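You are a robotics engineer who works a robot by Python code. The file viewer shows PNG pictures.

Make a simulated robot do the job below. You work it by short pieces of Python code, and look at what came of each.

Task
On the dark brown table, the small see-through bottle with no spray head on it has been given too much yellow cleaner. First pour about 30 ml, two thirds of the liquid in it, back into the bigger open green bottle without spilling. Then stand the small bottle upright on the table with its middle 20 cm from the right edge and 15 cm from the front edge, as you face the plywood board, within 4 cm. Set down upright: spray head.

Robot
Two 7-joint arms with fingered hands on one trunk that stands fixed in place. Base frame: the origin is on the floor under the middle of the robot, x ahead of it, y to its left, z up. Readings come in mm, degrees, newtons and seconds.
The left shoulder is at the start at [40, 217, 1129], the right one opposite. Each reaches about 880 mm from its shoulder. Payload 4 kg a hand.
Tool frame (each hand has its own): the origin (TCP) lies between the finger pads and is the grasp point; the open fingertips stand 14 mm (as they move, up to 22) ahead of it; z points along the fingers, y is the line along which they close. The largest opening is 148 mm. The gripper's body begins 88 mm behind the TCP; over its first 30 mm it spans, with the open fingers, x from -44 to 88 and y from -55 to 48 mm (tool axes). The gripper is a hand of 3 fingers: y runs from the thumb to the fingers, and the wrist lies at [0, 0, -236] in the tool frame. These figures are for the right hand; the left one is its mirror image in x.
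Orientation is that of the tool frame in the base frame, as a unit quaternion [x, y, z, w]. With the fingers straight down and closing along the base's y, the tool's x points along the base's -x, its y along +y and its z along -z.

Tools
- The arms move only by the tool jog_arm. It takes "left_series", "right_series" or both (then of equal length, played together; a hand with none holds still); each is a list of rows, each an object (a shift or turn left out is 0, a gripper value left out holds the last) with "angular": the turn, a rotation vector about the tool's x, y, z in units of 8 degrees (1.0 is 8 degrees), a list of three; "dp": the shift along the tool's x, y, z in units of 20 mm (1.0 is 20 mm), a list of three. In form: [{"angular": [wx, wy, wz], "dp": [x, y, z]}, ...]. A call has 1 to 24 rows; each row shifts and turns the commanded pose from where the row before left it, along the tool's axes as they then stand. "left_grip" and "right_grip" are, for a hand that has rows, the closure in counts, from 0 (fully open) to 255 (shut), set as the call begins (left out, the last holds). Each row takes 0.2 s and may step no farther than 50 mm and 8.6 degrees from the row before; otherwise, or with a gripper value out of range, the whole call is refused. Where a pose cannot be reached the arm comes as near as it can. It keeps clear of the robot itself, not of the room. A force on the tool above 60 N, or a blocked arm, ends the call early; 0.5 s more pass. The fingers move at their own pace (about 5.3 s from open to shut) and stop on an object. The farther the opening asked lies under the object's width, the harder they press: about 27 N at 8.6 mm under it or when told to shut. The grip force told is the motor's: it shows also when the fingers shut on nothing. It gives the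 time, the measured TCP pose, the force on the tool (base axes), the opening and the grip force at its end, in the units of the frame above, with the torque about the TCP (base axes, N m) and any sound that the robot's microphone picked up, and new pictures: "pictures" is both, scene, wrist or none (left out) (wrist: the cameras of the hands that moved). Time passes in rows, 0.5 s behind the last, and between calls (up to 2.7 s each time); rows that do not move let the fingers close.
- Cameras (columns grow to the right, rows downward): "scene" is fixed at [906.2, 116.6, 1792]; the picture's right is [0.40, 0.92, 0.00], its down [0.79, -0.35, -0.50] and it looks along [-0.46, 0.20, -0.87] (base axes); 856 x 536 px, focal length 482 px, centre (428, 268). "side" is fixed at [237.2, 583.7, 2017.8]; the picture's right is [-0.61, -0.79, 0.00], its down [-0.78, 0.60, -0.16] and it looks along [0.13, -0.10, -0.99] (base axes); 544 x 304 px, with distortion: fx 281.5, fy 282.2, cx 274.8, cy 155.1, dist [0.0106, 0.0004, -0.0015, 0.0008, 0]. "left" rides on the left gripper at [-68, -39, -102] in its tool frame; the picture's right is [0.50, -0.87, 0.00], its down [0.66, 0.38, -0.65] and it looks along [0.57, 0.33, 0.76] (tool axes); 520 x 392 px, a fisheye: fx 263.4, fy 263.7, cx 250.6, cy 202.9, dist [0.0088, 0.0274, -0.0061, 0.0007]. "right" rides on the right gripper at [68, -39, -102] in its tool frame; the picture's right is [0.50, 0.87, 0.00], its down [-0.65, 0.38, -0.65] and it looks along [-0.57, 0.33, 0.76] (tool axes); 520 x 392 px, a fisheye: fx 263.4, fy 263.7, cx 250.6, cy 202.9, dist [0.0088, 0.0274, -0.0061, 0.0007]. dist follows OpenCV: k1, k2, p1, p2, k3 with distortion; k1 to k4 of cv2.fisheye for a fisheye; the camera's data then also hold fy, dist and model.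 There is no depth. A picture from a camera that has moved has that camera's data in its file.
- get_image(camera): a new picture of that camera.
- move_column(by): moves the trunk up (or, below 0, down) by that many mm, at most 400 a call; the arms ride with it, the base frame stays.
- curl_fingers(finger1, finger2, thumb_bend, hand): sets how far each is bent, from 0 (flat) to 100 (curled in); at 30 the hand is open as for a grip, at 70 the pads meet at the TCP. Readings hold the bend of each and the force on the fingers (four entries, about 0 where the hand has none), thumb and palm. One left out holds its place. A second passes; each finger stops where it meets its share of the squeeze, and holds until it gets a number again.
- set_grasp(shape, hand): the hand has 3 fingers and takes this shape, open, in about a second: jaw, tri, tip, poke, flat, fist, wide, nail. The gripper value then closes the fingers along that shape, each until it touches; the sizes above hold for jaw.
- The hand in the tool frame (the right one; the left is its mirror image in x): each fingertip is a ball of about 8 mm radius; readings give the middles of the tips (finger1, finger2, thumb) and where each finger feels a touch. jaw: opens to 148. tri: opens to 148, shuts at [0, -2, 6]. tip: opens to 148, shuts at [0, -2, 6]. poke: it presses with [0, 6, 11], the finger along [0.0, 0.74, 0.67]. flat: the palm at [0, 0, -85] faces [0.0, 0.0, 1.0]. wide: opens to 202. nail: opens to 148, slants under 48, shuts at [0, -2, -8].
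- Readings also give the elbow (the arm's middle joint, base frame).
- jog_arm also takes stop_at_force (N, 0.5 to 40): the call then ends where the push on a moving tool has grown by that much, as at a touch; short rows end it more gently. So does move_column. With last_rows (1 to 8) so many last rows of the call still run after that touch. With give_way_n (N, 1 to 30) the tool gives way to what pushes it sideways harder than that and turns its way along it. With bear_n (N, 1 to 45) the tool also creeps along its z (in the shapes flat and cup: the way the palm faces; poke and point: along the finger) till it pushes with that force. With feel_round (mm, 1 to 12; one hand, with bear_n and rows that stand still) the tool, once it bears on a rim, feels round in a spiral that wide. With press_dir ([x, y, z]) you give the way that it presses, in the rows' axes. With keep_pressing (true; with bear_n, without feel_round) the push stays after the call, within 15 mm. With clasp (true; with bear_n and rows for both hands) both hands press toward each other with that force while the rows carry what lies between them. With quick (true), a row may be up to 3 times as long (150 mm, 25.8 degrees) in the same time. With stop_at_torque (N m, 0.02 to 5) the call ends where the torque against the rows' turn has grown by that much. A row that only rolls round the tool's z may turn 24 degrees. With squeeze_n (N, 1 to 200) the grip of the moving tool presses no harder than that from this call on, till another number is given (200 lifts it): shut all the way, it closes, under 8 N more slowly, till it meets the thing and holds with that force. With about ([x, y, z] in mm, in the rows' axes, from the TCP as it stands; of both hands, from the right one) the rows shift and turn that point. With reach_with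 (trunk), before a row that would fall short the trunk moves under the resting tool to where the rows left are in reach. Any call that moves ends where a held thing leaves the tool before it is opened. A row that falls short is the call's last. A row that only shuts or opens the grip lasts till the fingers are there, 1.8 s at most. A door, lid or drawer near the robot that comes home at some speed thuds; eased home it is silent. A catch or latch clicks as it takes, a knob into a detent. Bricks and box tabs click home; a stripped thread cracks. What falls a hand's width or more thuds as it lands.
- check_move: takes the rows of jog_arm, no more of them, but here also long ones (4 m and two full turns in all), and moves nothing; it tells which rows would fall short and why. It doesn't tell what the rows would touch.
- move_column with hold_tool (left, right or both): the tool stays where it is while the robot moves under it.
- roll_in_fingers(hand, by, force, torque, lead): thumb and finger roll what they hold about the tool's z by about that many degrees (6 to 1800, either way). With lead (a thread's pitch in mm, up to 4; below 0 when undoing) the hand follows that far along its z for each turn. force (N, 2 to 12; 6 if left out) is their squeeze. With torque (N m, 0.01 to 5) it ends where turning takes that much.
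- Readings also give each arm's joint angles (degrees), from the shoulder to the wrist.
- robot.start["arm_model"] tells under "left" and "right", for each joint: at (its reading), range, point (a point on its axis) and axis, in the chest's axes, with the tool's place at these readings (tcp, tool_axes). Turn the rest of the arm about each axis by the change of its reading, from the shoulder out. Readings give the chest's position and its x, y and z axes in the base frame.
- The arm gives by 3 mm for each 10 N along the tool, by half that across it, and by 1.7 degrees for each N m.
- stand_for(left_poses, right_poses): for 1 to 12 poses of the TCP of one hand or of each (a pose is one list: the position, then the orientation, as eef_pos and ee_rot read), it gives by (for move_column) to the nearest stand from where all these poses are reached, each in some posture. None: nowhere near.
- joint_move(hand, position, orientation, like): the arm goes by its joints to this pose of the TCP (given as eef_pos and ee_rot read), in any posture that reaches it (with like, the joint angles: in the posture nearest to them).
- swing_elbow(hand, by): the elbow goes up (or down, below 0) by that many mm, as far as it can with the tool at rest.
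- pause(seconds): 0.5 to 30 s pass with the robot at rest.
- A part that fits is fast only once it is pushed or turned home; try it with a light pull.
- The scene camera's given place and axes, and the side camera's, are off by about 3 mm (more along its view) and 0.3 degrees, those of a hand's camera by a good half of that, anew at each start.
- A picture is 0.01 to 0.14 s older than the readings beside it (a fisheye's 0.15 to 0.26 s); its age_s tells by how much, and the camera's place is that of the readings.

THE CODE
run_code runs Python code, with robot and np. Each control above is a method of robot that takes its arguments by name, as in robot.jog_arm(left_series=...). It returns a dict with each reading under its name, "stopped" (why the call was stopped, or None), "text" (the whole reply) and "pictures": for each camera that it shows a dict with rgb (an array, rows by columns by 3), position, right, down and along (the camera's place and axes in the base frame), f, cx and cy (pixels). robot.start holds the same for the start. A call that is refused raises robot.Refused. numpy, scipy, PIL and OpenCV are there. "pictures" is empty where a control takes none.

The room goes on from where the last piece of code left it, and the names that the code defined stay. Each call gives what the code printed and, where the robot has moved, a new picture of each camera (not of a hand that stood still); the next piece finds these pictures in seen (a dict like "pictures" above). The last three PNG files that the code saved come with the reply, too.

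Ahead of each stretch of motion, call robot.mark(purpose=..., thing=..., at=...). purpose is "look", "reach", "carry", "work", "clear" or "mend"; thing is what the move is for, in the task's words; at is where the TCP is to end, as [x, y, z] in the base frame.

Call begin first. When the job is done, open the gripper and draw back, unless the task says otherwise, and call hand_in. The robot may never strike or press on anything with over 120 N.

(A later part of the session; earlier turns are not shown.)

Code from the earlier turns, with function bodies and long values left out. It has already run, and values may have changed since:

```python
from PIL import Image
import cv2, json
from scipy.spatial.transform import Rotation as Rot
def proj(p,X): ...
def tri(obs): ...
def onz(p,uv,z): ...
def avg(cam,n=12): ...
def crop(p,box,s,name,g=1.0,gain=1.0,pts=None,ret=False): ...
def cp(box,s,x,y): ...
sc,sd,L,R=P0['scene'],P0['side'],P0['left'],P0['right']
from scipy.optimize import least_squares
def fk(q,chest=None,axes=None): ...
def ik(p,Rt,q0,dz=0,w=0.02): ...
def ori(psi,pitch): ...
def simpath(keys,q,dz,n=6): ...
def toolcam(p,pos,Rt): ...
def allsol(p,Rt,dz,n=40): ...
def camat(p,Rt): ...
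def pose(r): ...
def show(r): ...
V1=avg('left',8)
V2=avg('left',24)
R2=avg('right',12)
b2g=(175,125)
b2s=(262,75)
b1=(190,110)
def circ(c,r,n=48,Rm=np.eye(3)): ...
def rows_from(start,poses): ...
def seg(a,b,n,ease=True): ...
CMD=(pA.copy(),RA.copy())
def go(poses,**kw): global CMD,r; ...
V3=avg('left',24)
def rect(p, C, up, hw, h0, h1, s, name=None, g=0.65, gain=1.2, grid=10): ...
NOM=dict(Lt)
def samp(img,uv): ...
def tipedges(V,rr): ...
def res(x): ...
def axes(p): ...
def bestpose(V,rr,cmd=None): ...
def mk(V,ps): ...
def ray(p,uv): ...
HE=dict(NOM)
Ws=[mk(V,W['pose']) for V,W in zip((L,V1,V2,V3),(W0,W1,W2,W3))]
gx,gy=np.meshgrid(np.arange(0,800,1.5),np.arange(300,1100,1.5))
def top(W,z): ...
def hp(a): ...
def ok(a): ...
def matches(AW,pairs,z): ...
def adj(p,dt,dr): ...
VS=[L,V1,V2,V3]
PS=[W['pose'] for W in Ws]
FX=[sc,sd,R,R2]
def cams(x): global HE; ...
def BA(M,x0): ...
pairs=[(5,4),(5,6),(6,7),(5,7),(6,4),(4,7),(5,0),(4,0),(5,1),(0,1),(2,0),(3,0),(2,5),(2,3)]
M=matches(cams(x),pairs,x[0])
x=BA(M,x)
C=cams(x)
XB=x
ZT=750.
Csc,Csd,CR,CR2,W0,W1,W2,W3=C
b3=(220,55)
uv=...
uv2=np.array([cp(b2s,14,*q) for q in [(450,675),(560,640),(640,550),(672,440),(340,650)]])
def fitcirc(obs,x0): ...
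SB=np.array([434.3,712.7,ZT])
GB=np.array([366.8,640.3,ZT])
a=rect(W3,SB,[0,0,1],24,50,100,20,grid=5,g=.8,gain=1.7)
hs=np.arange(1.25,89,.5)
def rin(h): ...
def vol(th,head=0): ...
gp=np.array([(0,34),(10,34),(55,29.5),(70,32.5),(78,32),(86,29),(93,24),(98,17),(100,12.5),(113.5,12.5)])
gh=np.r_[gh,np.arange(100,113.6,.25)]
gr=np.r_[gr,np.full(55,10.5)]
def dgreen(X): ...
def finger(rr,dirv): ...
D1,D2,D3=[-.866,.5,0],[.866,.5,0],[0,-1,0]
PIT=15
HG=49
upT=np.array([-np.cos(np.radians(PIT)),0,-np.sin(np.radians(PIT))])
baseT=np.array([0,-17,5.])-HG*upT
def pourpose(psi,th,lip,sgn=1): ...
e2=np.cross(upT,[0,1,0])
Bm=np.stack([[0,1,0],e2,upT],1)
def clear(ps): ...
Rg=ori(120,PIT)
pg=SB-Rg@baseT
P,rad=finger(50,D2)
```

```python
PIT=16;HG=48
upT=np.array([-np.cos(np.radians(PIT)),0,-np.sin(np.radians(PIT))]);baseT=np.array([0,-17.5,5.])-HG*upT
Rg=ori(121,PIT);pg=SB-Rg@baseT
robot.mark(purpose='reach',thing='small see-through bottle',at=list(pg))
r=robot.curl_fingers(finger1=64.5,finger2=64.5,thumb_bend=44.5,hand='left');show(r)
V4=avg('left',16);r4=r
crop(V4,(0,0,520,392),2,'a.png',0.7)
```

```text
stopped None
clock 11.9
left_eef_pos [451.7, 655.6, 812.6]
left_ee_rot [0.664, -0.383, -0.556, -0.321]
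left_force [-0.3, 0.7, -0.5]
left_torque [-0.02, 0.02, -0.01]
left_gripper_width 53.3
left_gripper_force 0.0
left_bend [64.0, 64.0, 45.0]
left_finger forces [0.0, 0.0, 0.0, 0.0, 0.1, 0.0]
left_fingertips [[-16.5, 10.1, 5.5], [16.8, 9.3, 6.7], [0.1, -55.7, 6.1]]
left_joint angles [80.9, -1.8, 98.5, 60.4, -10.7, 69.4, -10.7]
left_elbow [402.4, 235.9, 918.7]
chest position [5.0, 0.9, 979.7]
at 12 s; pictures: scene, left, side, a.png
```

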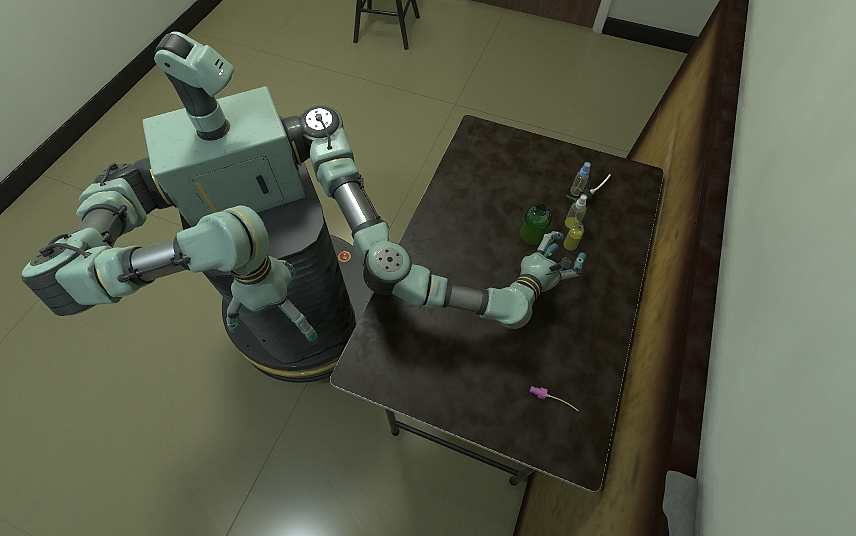

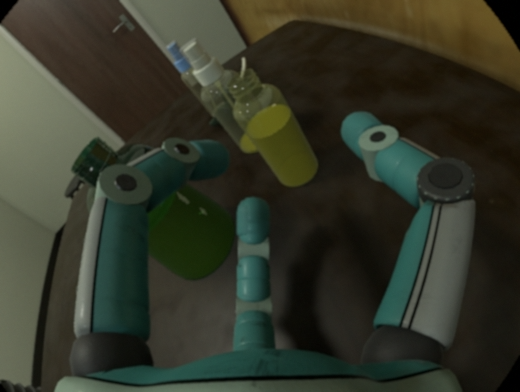

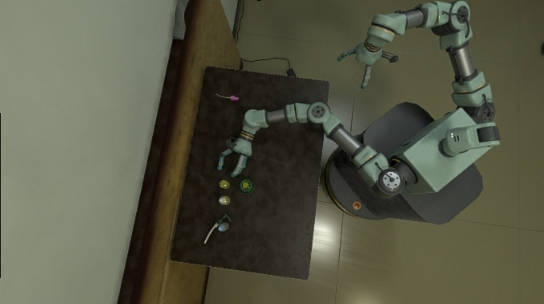

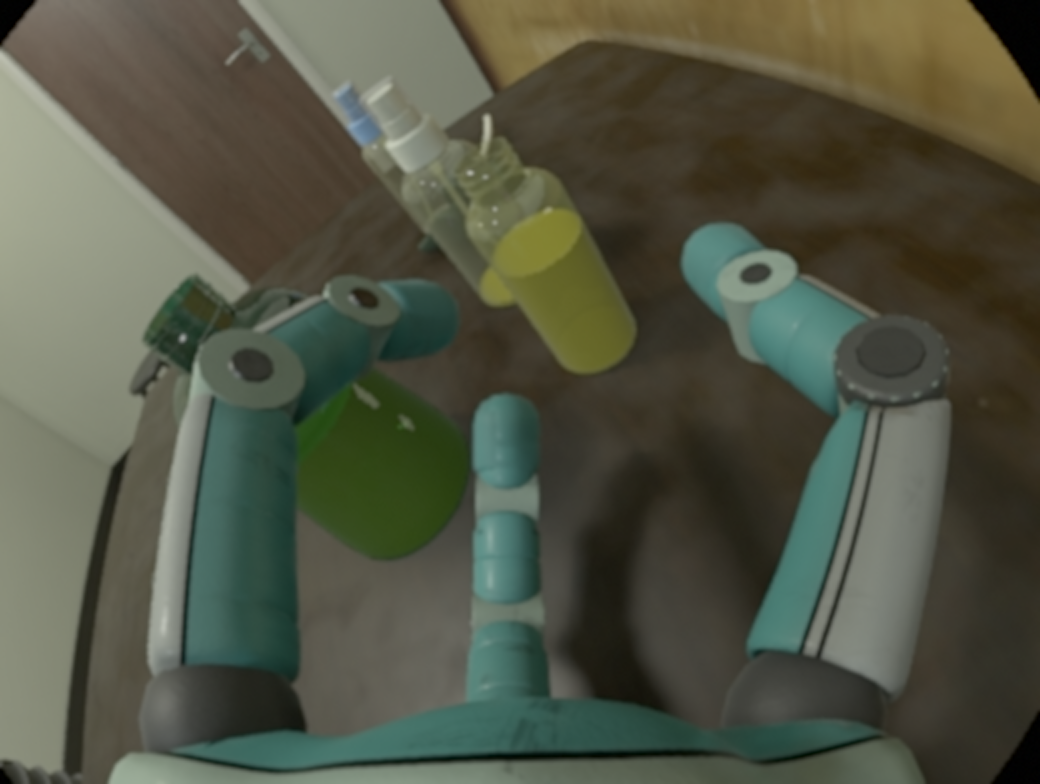

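```python
W4=mk(V4,W3['pose'])
rect(W4,GB,[0,0,1],38,70,125,14,'a.png',grid=5,g=.55)
# knuckle of finger1, from the picture
n1=np.array([-.5,-.866,0]);d=ray(HE,(125,182.5));K=HE['position']+d*(10-HE['position']@n1)/(d@n1);print('knuckle',K@np.array(D1),K[2],'model',finger(19.2,[1,0,0])[0][9])
n=10;path=seg(CMD,(pg,Rg),n)
off=[1.0,2.2,3.2,3.8,4,4,3.5,2.3,1,0]
path=[(p+o*Rg[:,1],Rm) for (p,Rm),o in zip(path,off)]
okk=True
for ps in path:
    out=[]
    for rr,dv in ((19.2,D1),(19.2,D2),(55.5,D3)):
        P,rad=finger(rr,dv);X=P@ps[1].T+ps[0]
        out.append([(X[:,2]-rad).min()-ZT,(dgreen(X)-rad).min(),(np.linalg.norm(X[:,:2]-SB[:2],axis=1)-17-rad).min()])
    out=np.array(out);print(ps[0].round(1),'table',out[:,0].min().round(1),'green',out[:,1].min().round(1),'small',out[:,2].round(1))
    okk&=out[:,0].min()>3 and out[:,1].min()>5 and out[:,2].min()>0
print(robot.check_move(left_series=rows_from(CMD,path))['text'])
if okk and K@np.array(D1)<55:
    go(path,stop_at_force=4,squeeze_n=9);show(r);V5=avg('left',16);r5=r
    W5=mk(V5,bestpose(V5,r5,CMD));rect(W5,SB,[0,0,1],50,-35,105,7,'b.png')
```

```text
knuckle 49.76872825898624 -42.86111384787316 model [ 52.11317836   0.         -42.23973692]
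[449.9 656.8 811.6] table 11.8 green 30.5 small [27.1 32.5 38.9]
[446.3 659.8 810.6] table 11.2 green 27.2 small [23.9 29.3 34.4]
[442.2 664.1 809.2] table 10.3 green 23.6 small [19.7 25.2 29.1]
[437.8 669.4 807.6] table 9.4 green 20.6 small [15.2 20.5 23.5]
[433.6 675.3 805.8] table 8.4 green 18.1 small [10.8 15.7 18.3]
[429.5 681.2 804.1] table 7.4 green 16.0 small [ 7.3 11.5 14. ]
[426.1 687.  802.5] table 6.4 green 14.8 small [ 4.8  7.9 11.4]
[423.9 692.5 801.1] table 5.6 green 13.6 small [ 3.   4.8 10.7]
[422.4 696.8 800. ] table 5.0 green 13.0 small [ 2.1  2.6 11.2]
[421.8 699.6 799.4] table 4.6 green 12.8 small [ 1.7  1.3 12. ]
every row is in reach
left fingertips at the last pose, as now bent (base frame): [[408.0, 703.0, 815.0], [414.0, 696.0, 782.0], [467.0, 733.0, 798.0]]
err [ 0.8  0.1 -0.2] [0.   0.03 0.04]
stopped None
clock 14.9
left_eef_pos [422.6, 699.7, 799.2]
left_ee_rot [0.695, -0.393, -0.524, -0.296]
left_force [0.4, 0.1, 0.1]
left_torque [-0.01, 0.0, 0.0]
left_gripper_width 52.8
left_gripper_force 0.0
left_bend [64.0, 64.0, 45.0]
left_finger forces [0.0, 0.1, 0.1, 0.0, 0.1, 0.0]
left_fingertips [[-16.5, 10.1, 5.5], [16.8, 9.3, 6.7], [0.1, -55.7, 6.1]]
left_joint angles [84.0, 3.8, 103.3, 62.0, -7.8, 61.6, -10.5]
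left_elbow [398.9, 269.7, 938.5]
chest position [4.6, 0.3, 981.4]
at 15 s; pictures: scene, left, side, a.png, b.png
```

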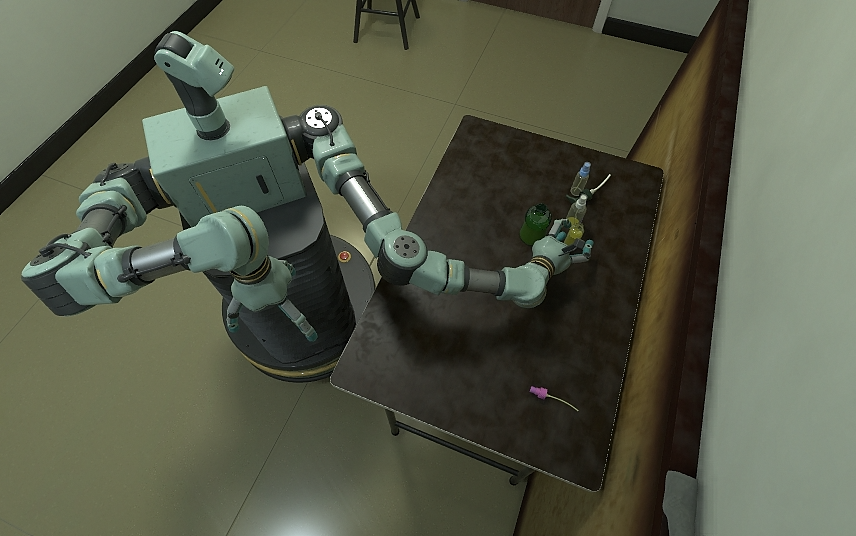

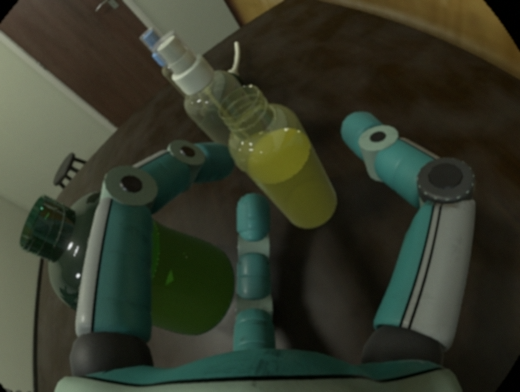

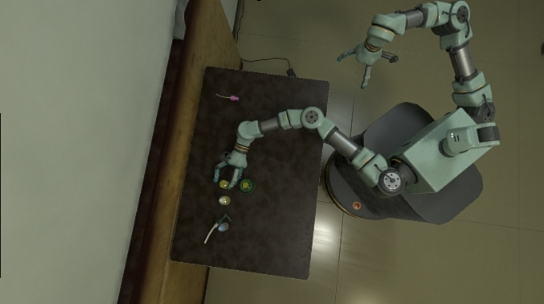

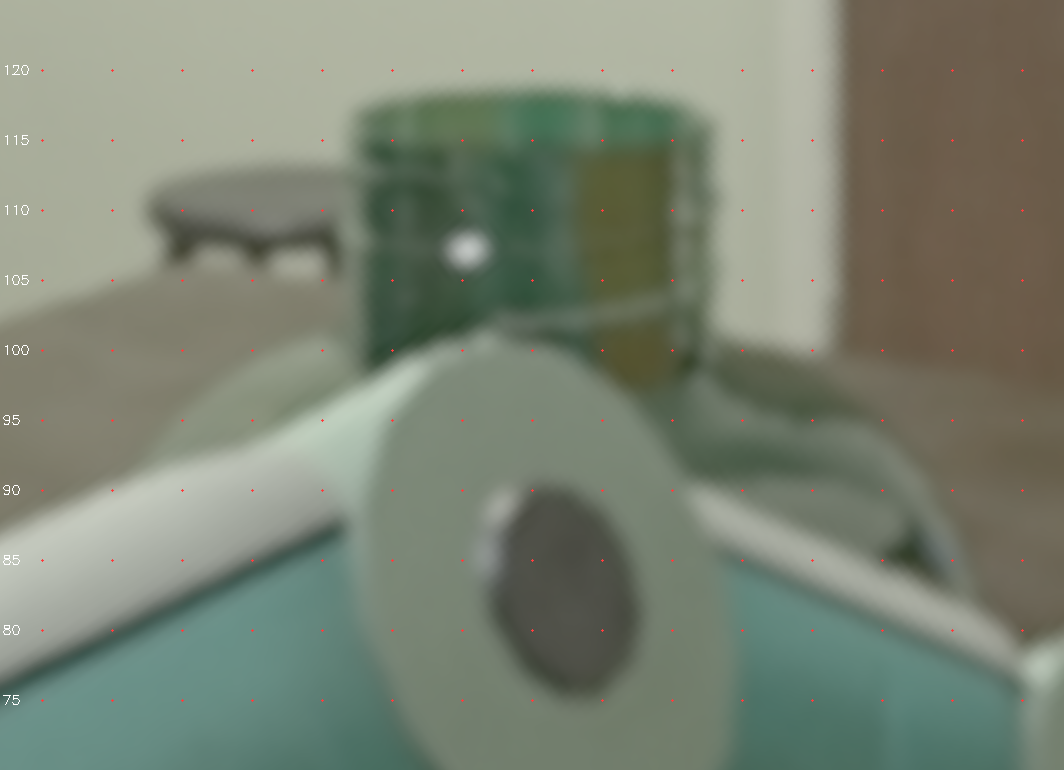

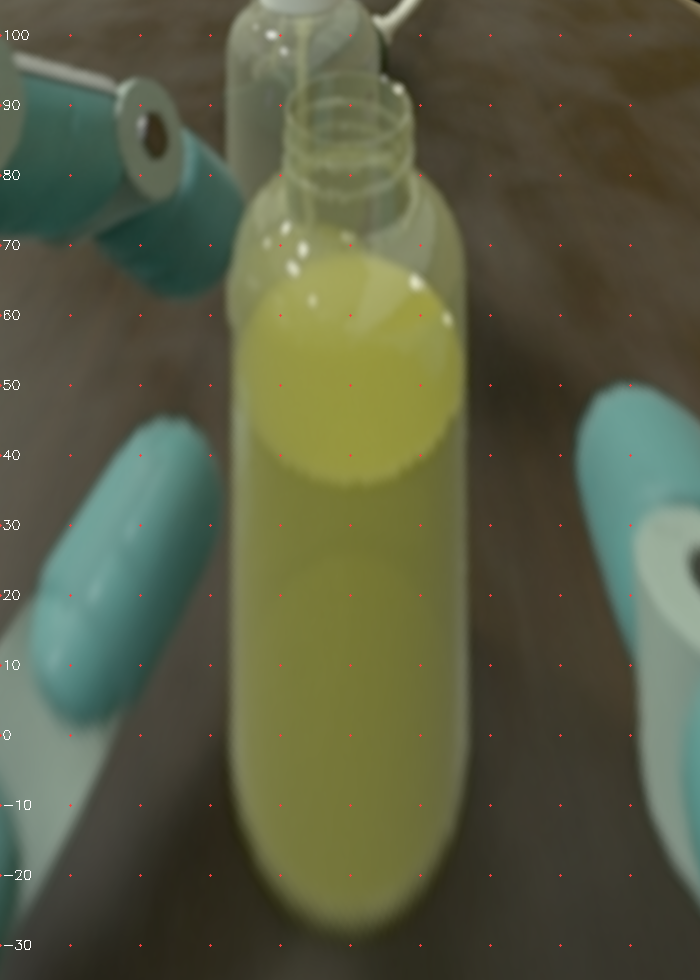

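```python
print(W5['pose'][1].T@(SB+[0,0,HG]-W5['pose'][0]))
rect(W5,GB,[0,0,1],38,60,125,12,'b.png',grid=5,g=.55)
r=robot.curl_fingers(finger1=66.3,finger2=66.3,thumb_bend=54.5,hand='left');print(r['text'].split('right_eef_pos')[0])
V6=avg('left',8);r6=r;W6=mk(V6,W5['pose'])
Image.fromarray(np.hstack([rect(W,SB,[0,0,1],32,-35,105,8) for W in (W5,W6)])).save('a.png')
```

```text
[ -0.22715945 -17.25943025   5.70007977]
clock: 16.2
left_eef_pos: [422.6, 699.6, 799.2]
left_ee_rot: [0.695, -0.393, -0.525, -0.296]
left_force: [-0.1, 0.2, 0.0]
left_mean force: [-0.03, -0.07, 0.23]
left_torque: [-0.01, 0.01, 0.01]
left_gripper_width: 32.6
left_gripper_force: 1.6
left_shape: fingers
left_bend: [66.0, 66.0, 55.0]
left_finger forces: [1.3, 0.8, 0.0, 0.1, 2.2, 0.0]
left_fingertips: [[-12.8, 9.1, 4.9], [13.0, 8.3, 6.2], [-0.5, -37.1, 6.1]]
left_touch: [[-12.7, 2.8, 5.9], [13.3, 2.1, 6.1], [-0.5, -30.8, 6.5]]
left_joint angles: [84.0, 3.7, 103.3, 62.0, -7.8, 61.5, -10.5]
left_elbow: [400.6, 270.2, 938.3]
at 16 s; pictures: scene, left, side, b.png, a.png
```

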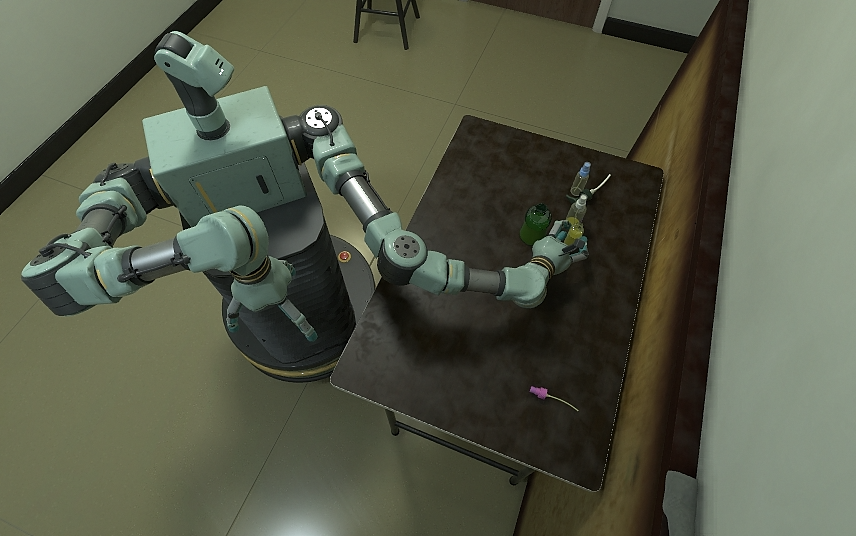

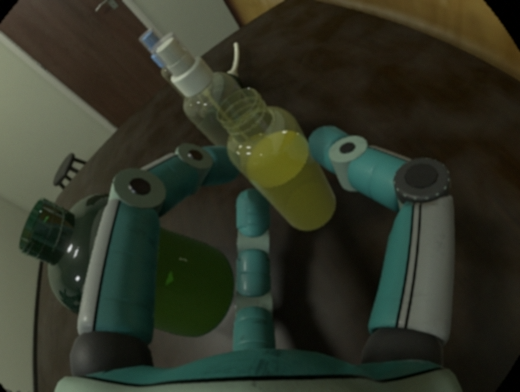

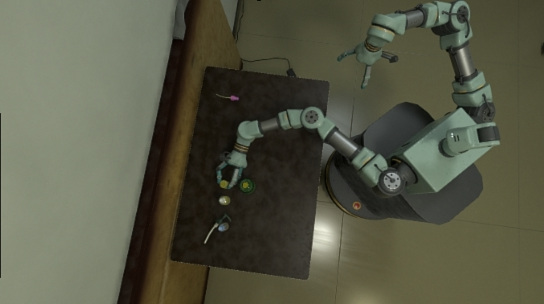

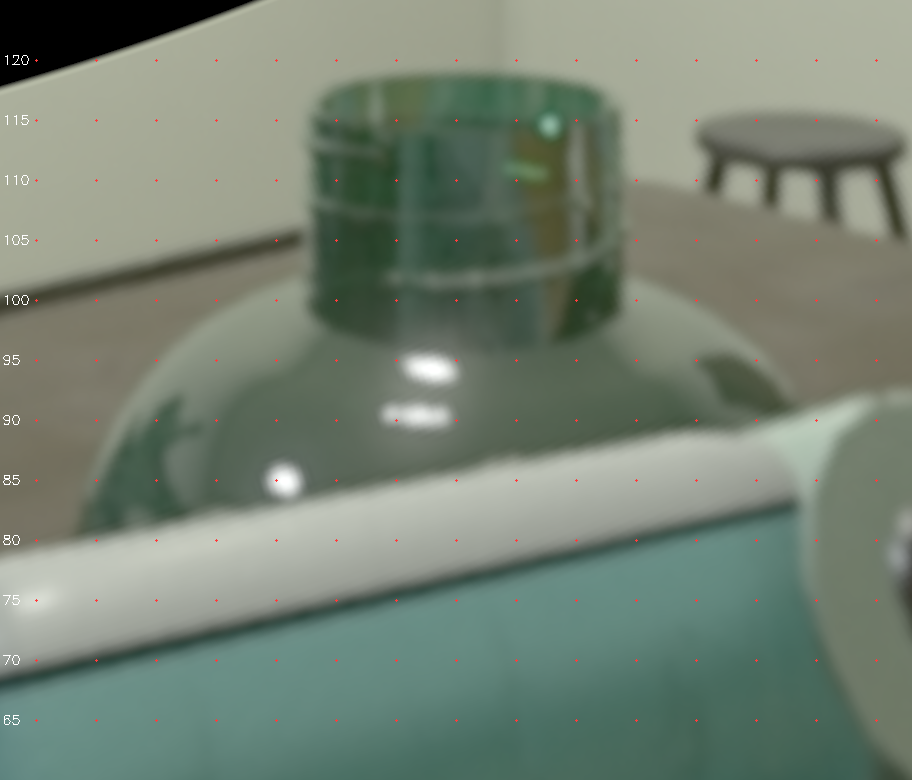

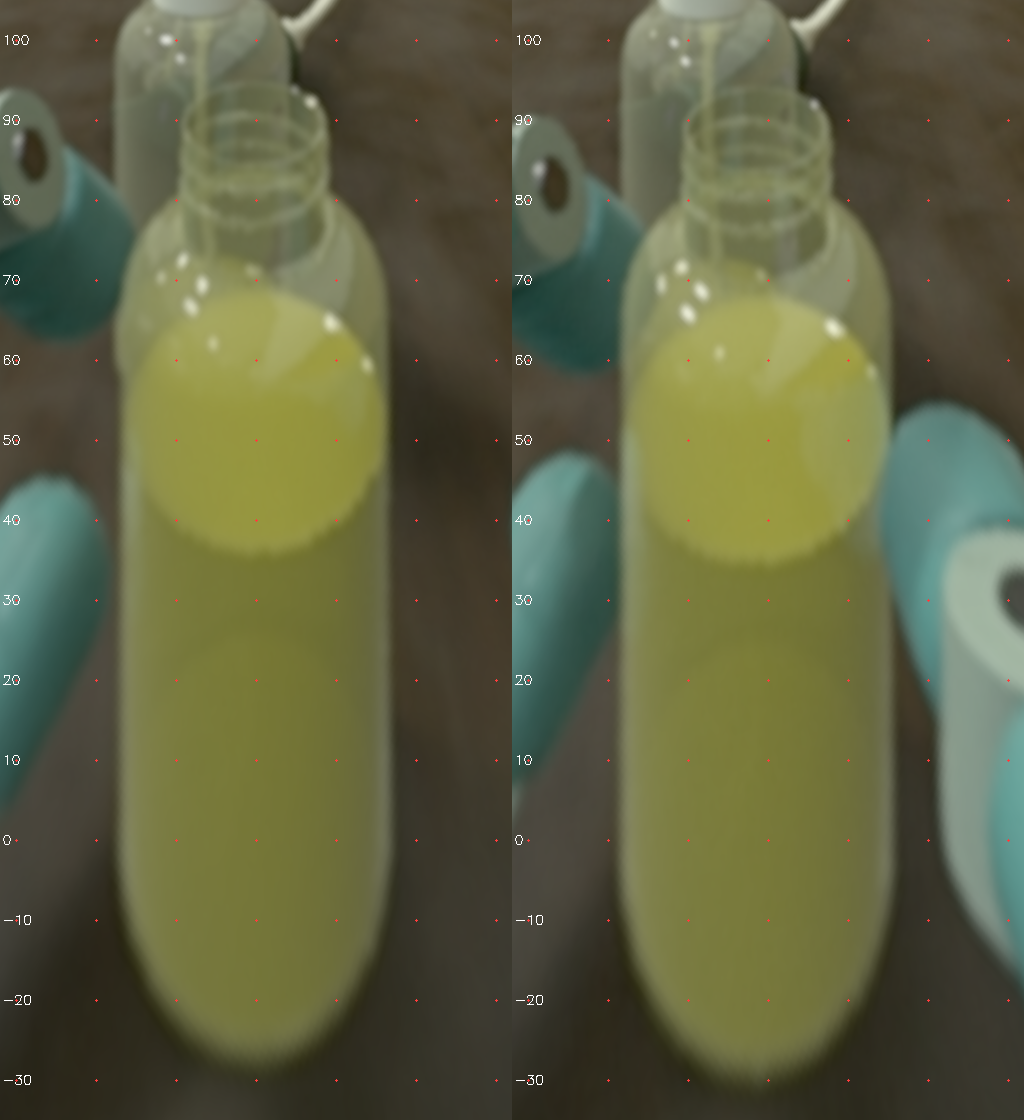

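```python
r=robot.curl_fingers(thumb_bend=58,hand='left');print(r['text'].split('right_eef_pos')[0])
V7=avg('left',8);r7=r;W7=mk(V7,W5['pose'])
Image.fromarray(np.hstack([rect(W,SB,[0,0,1],32,-35,105,8) for W in (W6,W7)])).save('a.png')
```

```text
clock: 17.1
left_eef_pos: [422.5, 699.6, 799.3]
left_ee_rot: [0.695, -0.393, -0.525, -0.296]
left_force: [-1.0, 0.4, 0.8]
left_mean force: [-0.15, -0.05, 0.0]
left_torque: [-0.02, 0.03, 0.01]
left_gripper_width: 30.7
left_gripper_force: 7.9
left_shape: fingers
left_bend: [65.0, 66.0, 56.0]
left_finger forces: [3.9, 3.9, 0.1, 0.0, 7.9, 0.0]
left_fingertips: [[-13.5, 8.7, 7.2], [13.0, 8.3, 6.2], [0.1, -35.1, 7.3]]
left_touch: [[-13.4, 2.5, 7.5], [12.9, 3.3, 7.6], [-0.4, -30.4, 5.9]]
left_joint angles: [84.0, 3.7, 103.3, 62.0, -7.9, 61.6, -10.5]
left_elbow: [400.7, 269.0, 937.3]
at 17 s; pictures: scene, side, a.png
```

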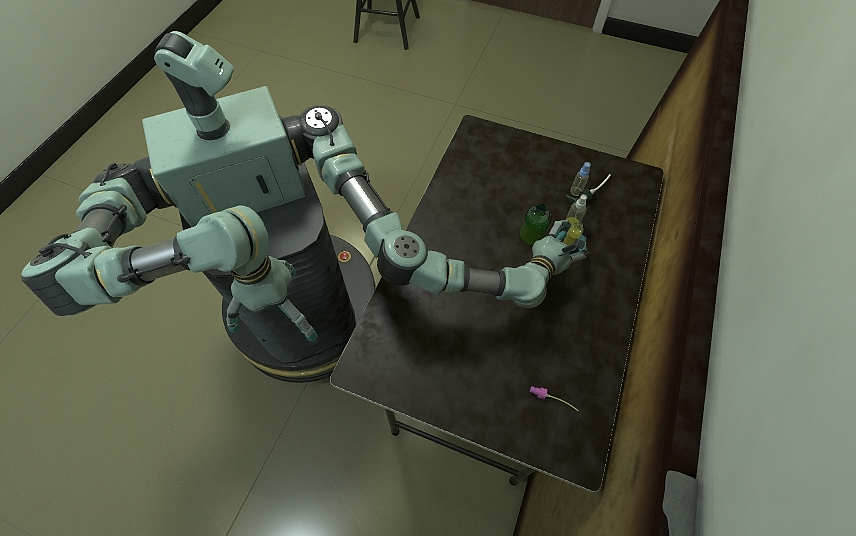

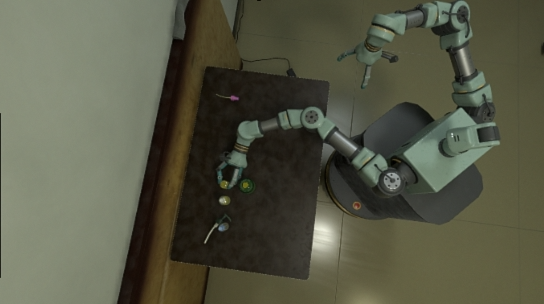

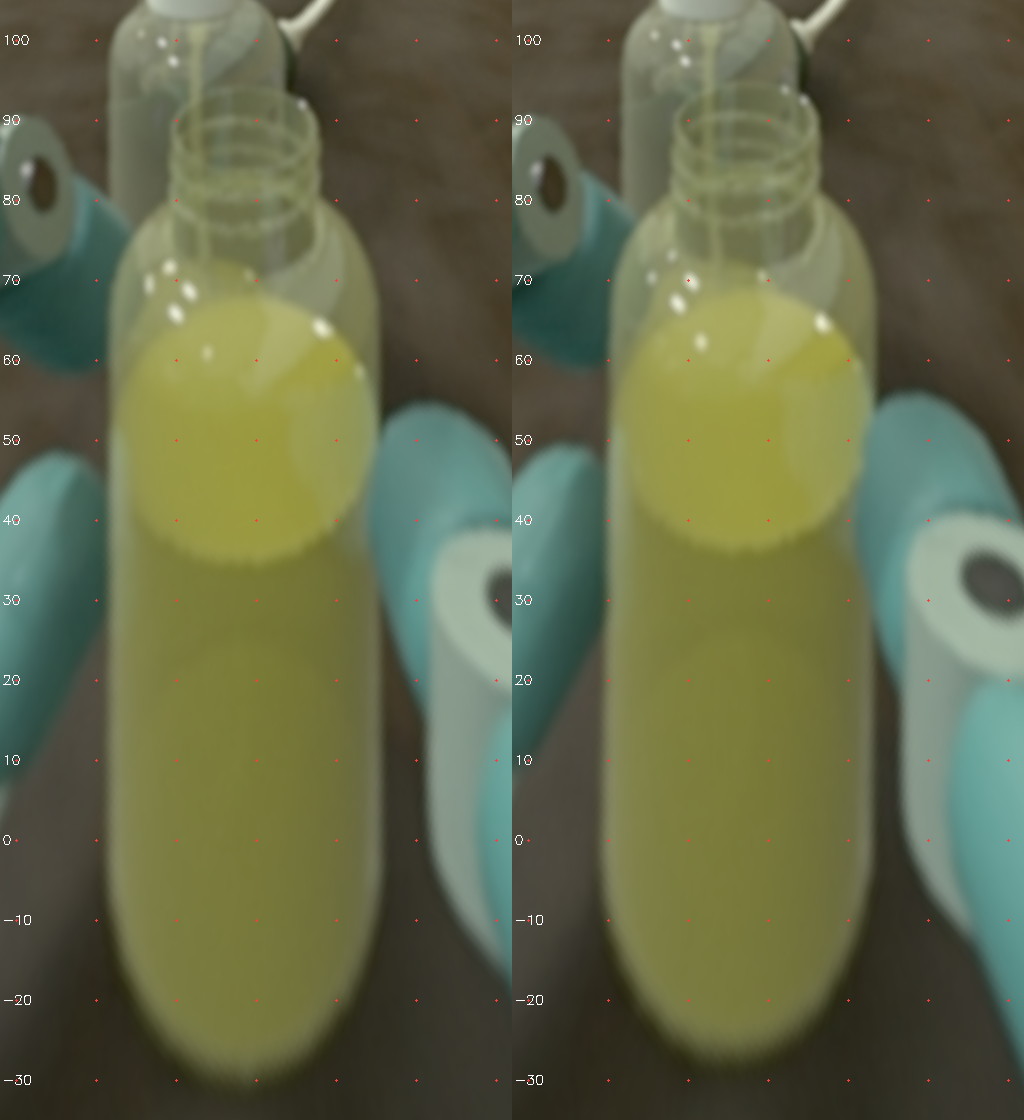

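```python
VS=[L,V1,V2,V3,V5];PS=PS[:4]+[W5['pose']]
x=np.r_[XB,np.zeros(6)]
M2=M+matches(cams(x),[(5,8),(6,8),(7,8),(4,8)],x[0]);x=BA(M2,x);C=cams(x);XB2=x
Csc,Csd,CR,CR2,W0,W1,W2,W3,W5=C;W4=mk(V4,W3['pose']);W7=mk(V7,W5['pose'])
crop(W5,(205,75,315,195),9,'a.png',0.8,1.6)
crop(W7,(205,75,315,195),9,'b.png',0.8,1.6)
crop(W5,(10,185,90,275),10,'c.png',0.55,1.2)
```

```text
5 8 52 [ 0.59 -0.53] [1.41 0.96]
6 8 26 [ 0.89 -0.31] [1.22 0.93]
7 8 26 [-0.12 -1.02] [0.42 0.41]
4 8 36 [ 0.91 -0.41] [1.16 0.74]
z 749.4161947950906 sd [0.76 0.53 0.38 0.65 0.06 0.04 0.06] rms 0.4323503417953375
[[ 0.82  1.61  0.33  0.09  0.16  0.09]
 [-1.46 -5.26  0.72  0.14  0.02  0.34]
 [-0.81 -0.16 -0.5   0.01 -0.14  0.12]
 [ 0.26  1.81  0.94 -0.05 -0.24 -0.21]
 [ 2.22  0.48  0.16 -0.11  0.01 -0.09]
 [-0.26 -0.3   0.69  0.03 -0.07 -0.01]
 [ 0.12  0.29 -1.24 -0.01 -0.05 -0.04]
 [-0.09  0.47 -0.02  0.04 -0.04 -0.  ]
 [-0.64  0.04 -0.15 -0.08 -0.03  0.  ]
 [ 0.72 -0.55  0.62 -0.01  0.04  0.02]]
at 17 s; pictures: a.png, b.png, c.png
```

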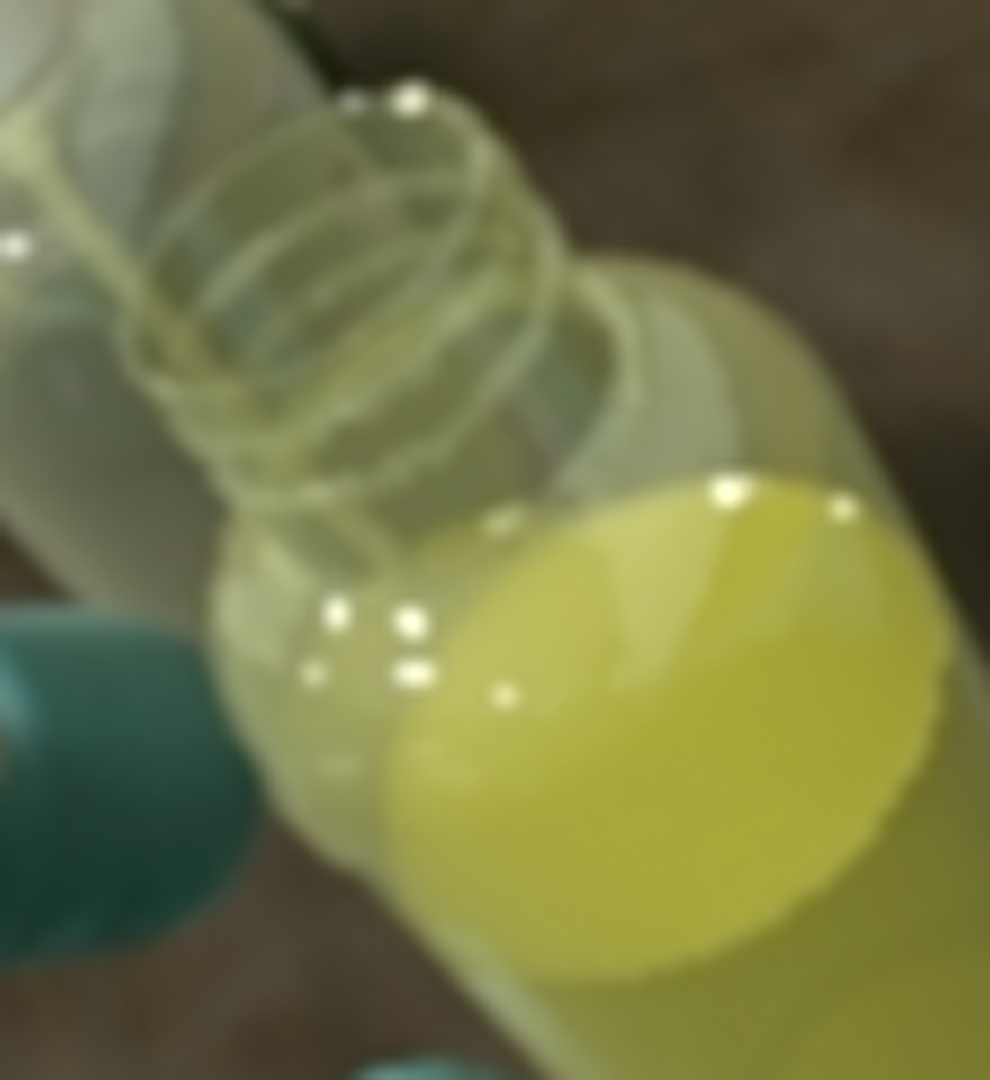

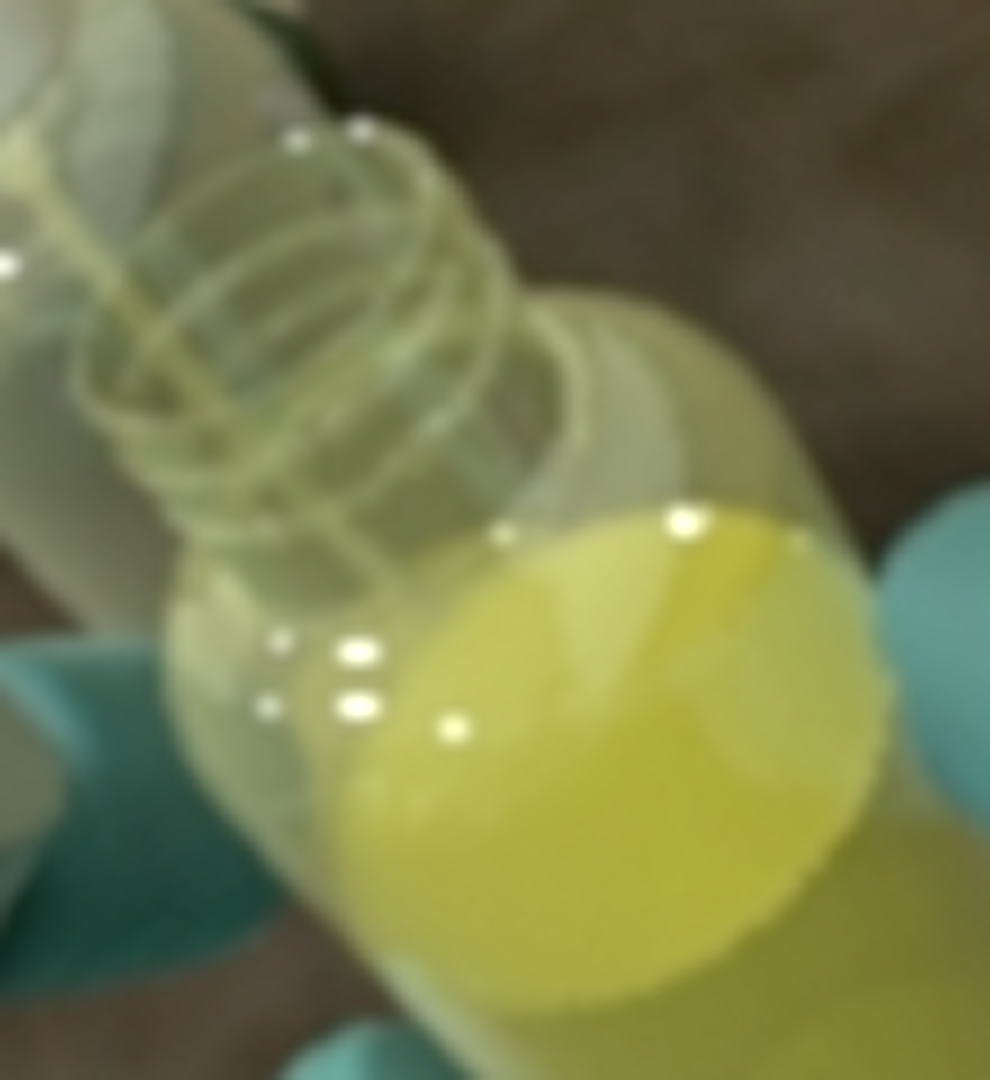

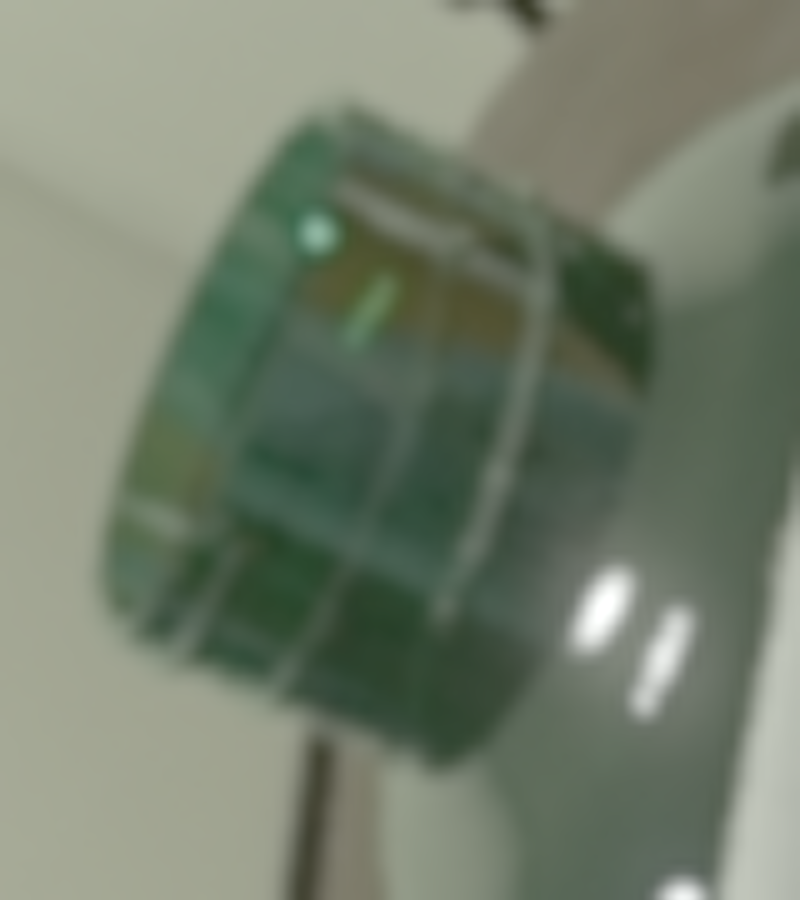

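```python
def pts(box,s,l): return np.array([cp(box,s,*q) for q in l])
def yel(W): f=W['f32'];return (f[...,0]+f[...,1])/2-f[...,2]*.6
def lum(W): return W['f32'].mean(2)
def snap(img,uv,nrm,rng_=3,sign=-1):
    ts=np.arange(-rng_,rng_+.01,.1);v=samp(img,uv[:,None,:]+ts[None,:,None]*nrm[:,None,:])
    g=v if sign==0 else (np.abs(np.gradient(v,axis=1)) if sign==2 else sign*np.gradient(v,axis=1));i=g.argmax(1)
    return uv+ts[i][:,None]*nrm,g.max(1)*10*((i>0)&(i<len(ts)-1))
def snapcirc(W,img,c,rr,Rm=np.eye(3),rng_=3,thr=2):
    uv=proj(W,circ(c,rr,60,Rm));t=np.roll(uv,-1,0)-np.roll(uv,1,0);n=np.stack([t[:,1],-t[:,0]],1);n/=np.linalg.norm(n,axis=1,keepdims=True);n*=np.sign(np.sum(n*(uv-uv.mean(0)),1))[:,None]
    u,g=snap(img,uv,n,rng_);return u[g>thr]
def dcurve(uv,cv):
    a=cv;b=np.roll(cv,-1,0);t=b-a;w=uv[:,None]-a[None];s=np.clip((w*t).sum(2)/(t*t).sum(1),0,1);e=w-s[...,None]*t;d=np.linalg.norm(e,axis=2);i=d.argmin(1);k=np.arange(len(uv))
    return d[k,i]*np.sign(t[i,0]*e[k,i,1]-t[i,1]*e[k,i,0])
def fitc(obs,x0):
    s=least_squares(lambda x:np.concatenate([dcurve(u,proj(W,circ(x[:3],x[3],120))) for W,u in obs]),x0,loss='soft_l1',f_scale=.4);print(s.x.round(2),np.median(np.abs(s.fun)).round(2));return s.x
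lq=fitc([(W,snapcirc(W,yel(W),SB+[0,0,53.7],16)) for W in (W5,W3,W2,W1)],[434.3,712.7,803.7,16])
bx=(205,75)
rim5=pts(bx,9,[(410,97),(460,112),(484,160),(465,225),(420,280),(200,392),(150,378),(128,335),(160,250),(210,195),(270,145),(340,112)])
rim7=pts(bx,9,[(360,130),(410,145),(432,195),(412,255),(370,310),(150,422),(100,410),(78,368),(105,290),(160,228),(225,175),(297,140)])
s=least_squares(lambda x:dcurve(rim5,proj(W5,circ([lq[0],lq[1],x[0]],x[1],120))),[839,8.5]);print('rim',s.x,s.fun.round(1));HB,RM=s.x[0]-ZT,s.x[1]
SB=np.r_[lq[:2],ZT]
g5=pts((10,185),10,[(335,100),(290,130),(235,200),(180,305),(130,430),(105,530),(105,590),(125,625)])
g2=pts(b2g,10,[(180,216),(125,240),(88,295),(73,365),(85,430),(125,478)])
def unrect(p,C,hw,h1,s,l,up=np.array([0,0,1.])):
    side=np.cross(C-p['position'],up);side/=np.linalg.norm(side);return proj(p,[C+(a/s-hw)*side+(h1-b/s)*up for a,b in l])
g4=unrect(W4,GB,38,125,14,[(360,113),(400,99),(470,92),(540,90),(620,93),(680,105),(708,120)])
gq=fitc([(W5,g5),(W2,g2),(W4,g4)],[366.8,640.3,866,12.4])
# silhouette of a body of revolution
PH=np.array([0,1,3,6,64,68,71,73.5,75.5]);PR=np.array([14,15.6,16.5,16.75,16.75,16.1,14.7,12.6,10.2])
def frame(a):
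    e1=np.cross(a,[.3,.5,.1] if abs(a[2])>.9 else [0,0,1]);e1/=np.linalg.norm(e1);return np.stack([e1,np.cross(a,e1),a],1)
def hull(W,b,a,PH_=None,PR_=None):
    F=frame(a);P=np.concatenate([circ(b+h*a,rr,72,F) for h,rr in zip(PH if PH_ is None else PH_,PR if PR_ is None else PR_)]);uv=proj(W,P)
    return uv[cv2.convexHull(uv.astype(np.float32),returnPoints=False).ravel()]
def resample(cv,step=3):
    c=np.r_[cv,cv[:1]];l=np.r_[0,np.cumsum(np.linalg.norm(np.diff(c,axis=0),axis=1))];t=np.arange(0,l[-1],step);uv=np.stack([np.interp(t,l,c[:,0]),np.interp(t,l,c[:,1])],1)
    t=np.roll(uv,-1,0)-np.roll(uv,1,0);n=np.stack([t[:,1],-t[:,0]],1);n/=np.linalg.norm(n,axis=1,keepdims=True);n*=np.sign(np.sum(n*(uv-uv.mean(0)),1))[:,None];return uv,n
def sil(W,b,a,rng_=3,sign=-1):
    uv,n=resample(hull(W,b,a));u,g=snap(W['f32'][...,0],uv,n,rng_,sign);return u[(g>3)&(np.linalg.norm(u-proj(W,b+80*a),axis=1)>2900/np.linalg.norm(b+80*a-W['position']))]
O=[(W,sil(W,SB,np.array([0,0,1.]))) for W in (W5,W3,W2)]
s=least_squares(lambda x:np.r_[np.concatenate([dcurve(u,hull(W,SB,np.array([0,0,1.]),PH,PR+x)) for W,u in O]),x],np.zeros(9),loss='soft_l1',f_scale=.3);PR=PR+s.x;print(PR.round(2),np.median(np.abs(s.fun)))
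def track(V,b,a,rim=None,name=None):
    W=dict(V);W.update({k:HE[k] for k in('position','right','down','along')})
    for it,rg_ in enumerate((5,2.5,2)):
        u=sil(W,b,a,rg_);F=frame(a);g=b+48*a
        def mdl(x): an=a+F[:,:2]@x[3:5]/57.3;an/=np.linalg.norm(an);return g+F@x[:3]-48*an,an
        def f(x):
            bn,an=mdl(x);o=[dcurve(u,hull(W,bn,an)),[x[2]*2]]
            if rim is not None:o.append(2*dcurve(rim,proj(W,circ(bn+HB*an,RM,90,frame(an)))))
            return np.concatenate(o)
        s=least_squares(f,np.zeros(5),loss='soft_l1',f_scale=.3);b,a=mdl(s.x)
    print('grip pt',(b+48*a).round(2),'mouth',(b+HB*a).round(2),'axis',a.round(4),'pitch',np.degrees(np.arcsin(-a[2])).round(2),'res',np.median(np.abs(s.fun)).round(2),len(u))
    if name: crop(W,(195,70,350,240),6,name,.8,1.5,pts=np.r_[resample(hull(W,b,a))[0],proj(W,circ(b+HB*a,RM,40,frame(a)))])
    return b,a
p5,R5=W5['pose'];bT0,aT0=R5.T@(SB-p5),R5.T@np.array([0,0,1.]);print(bT0+48*aT0,aT0)
track(V5,bT0,aT0,rim5)
bT,aT=track(V7,bT0+[0,3,0],aT0,rim7,'a.png')
```

```text
[433.13 714.15 803.21  16.52] 0.26
rim [839.02317866   8.8494307 ] [ 0.  -0.3 -0.4 -0.2 -0.3  0.3  0.5  0.5 -0.  -0.4 -0.1 -0.2]
[367.79 640.45 867.48  12.62] 0.35
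[14.   17.09 17.27 16.75 16.75 16.91 15.83 13.94 10.2 ] 0.17101828023024862
[ -0.3755499  -16.67485605   8.45118327] [-0.9613763   0.00076136 -0.27523632]
grip pt [ -0.45 -16.6    8.29] mouth [-39.87 -16.51  -3.08] axis [-0.9608  0.002  -0.2773] pitch 16.1 res 0.2 99
grip pt [ -0.18 -13.38   8.21] mouth [-39.68 -13.82  -2.84] axis [-0.963  -0.0107 -0.2692] pitch 15.62 res 0.17 90
at 17 s; pictures: a.png
```

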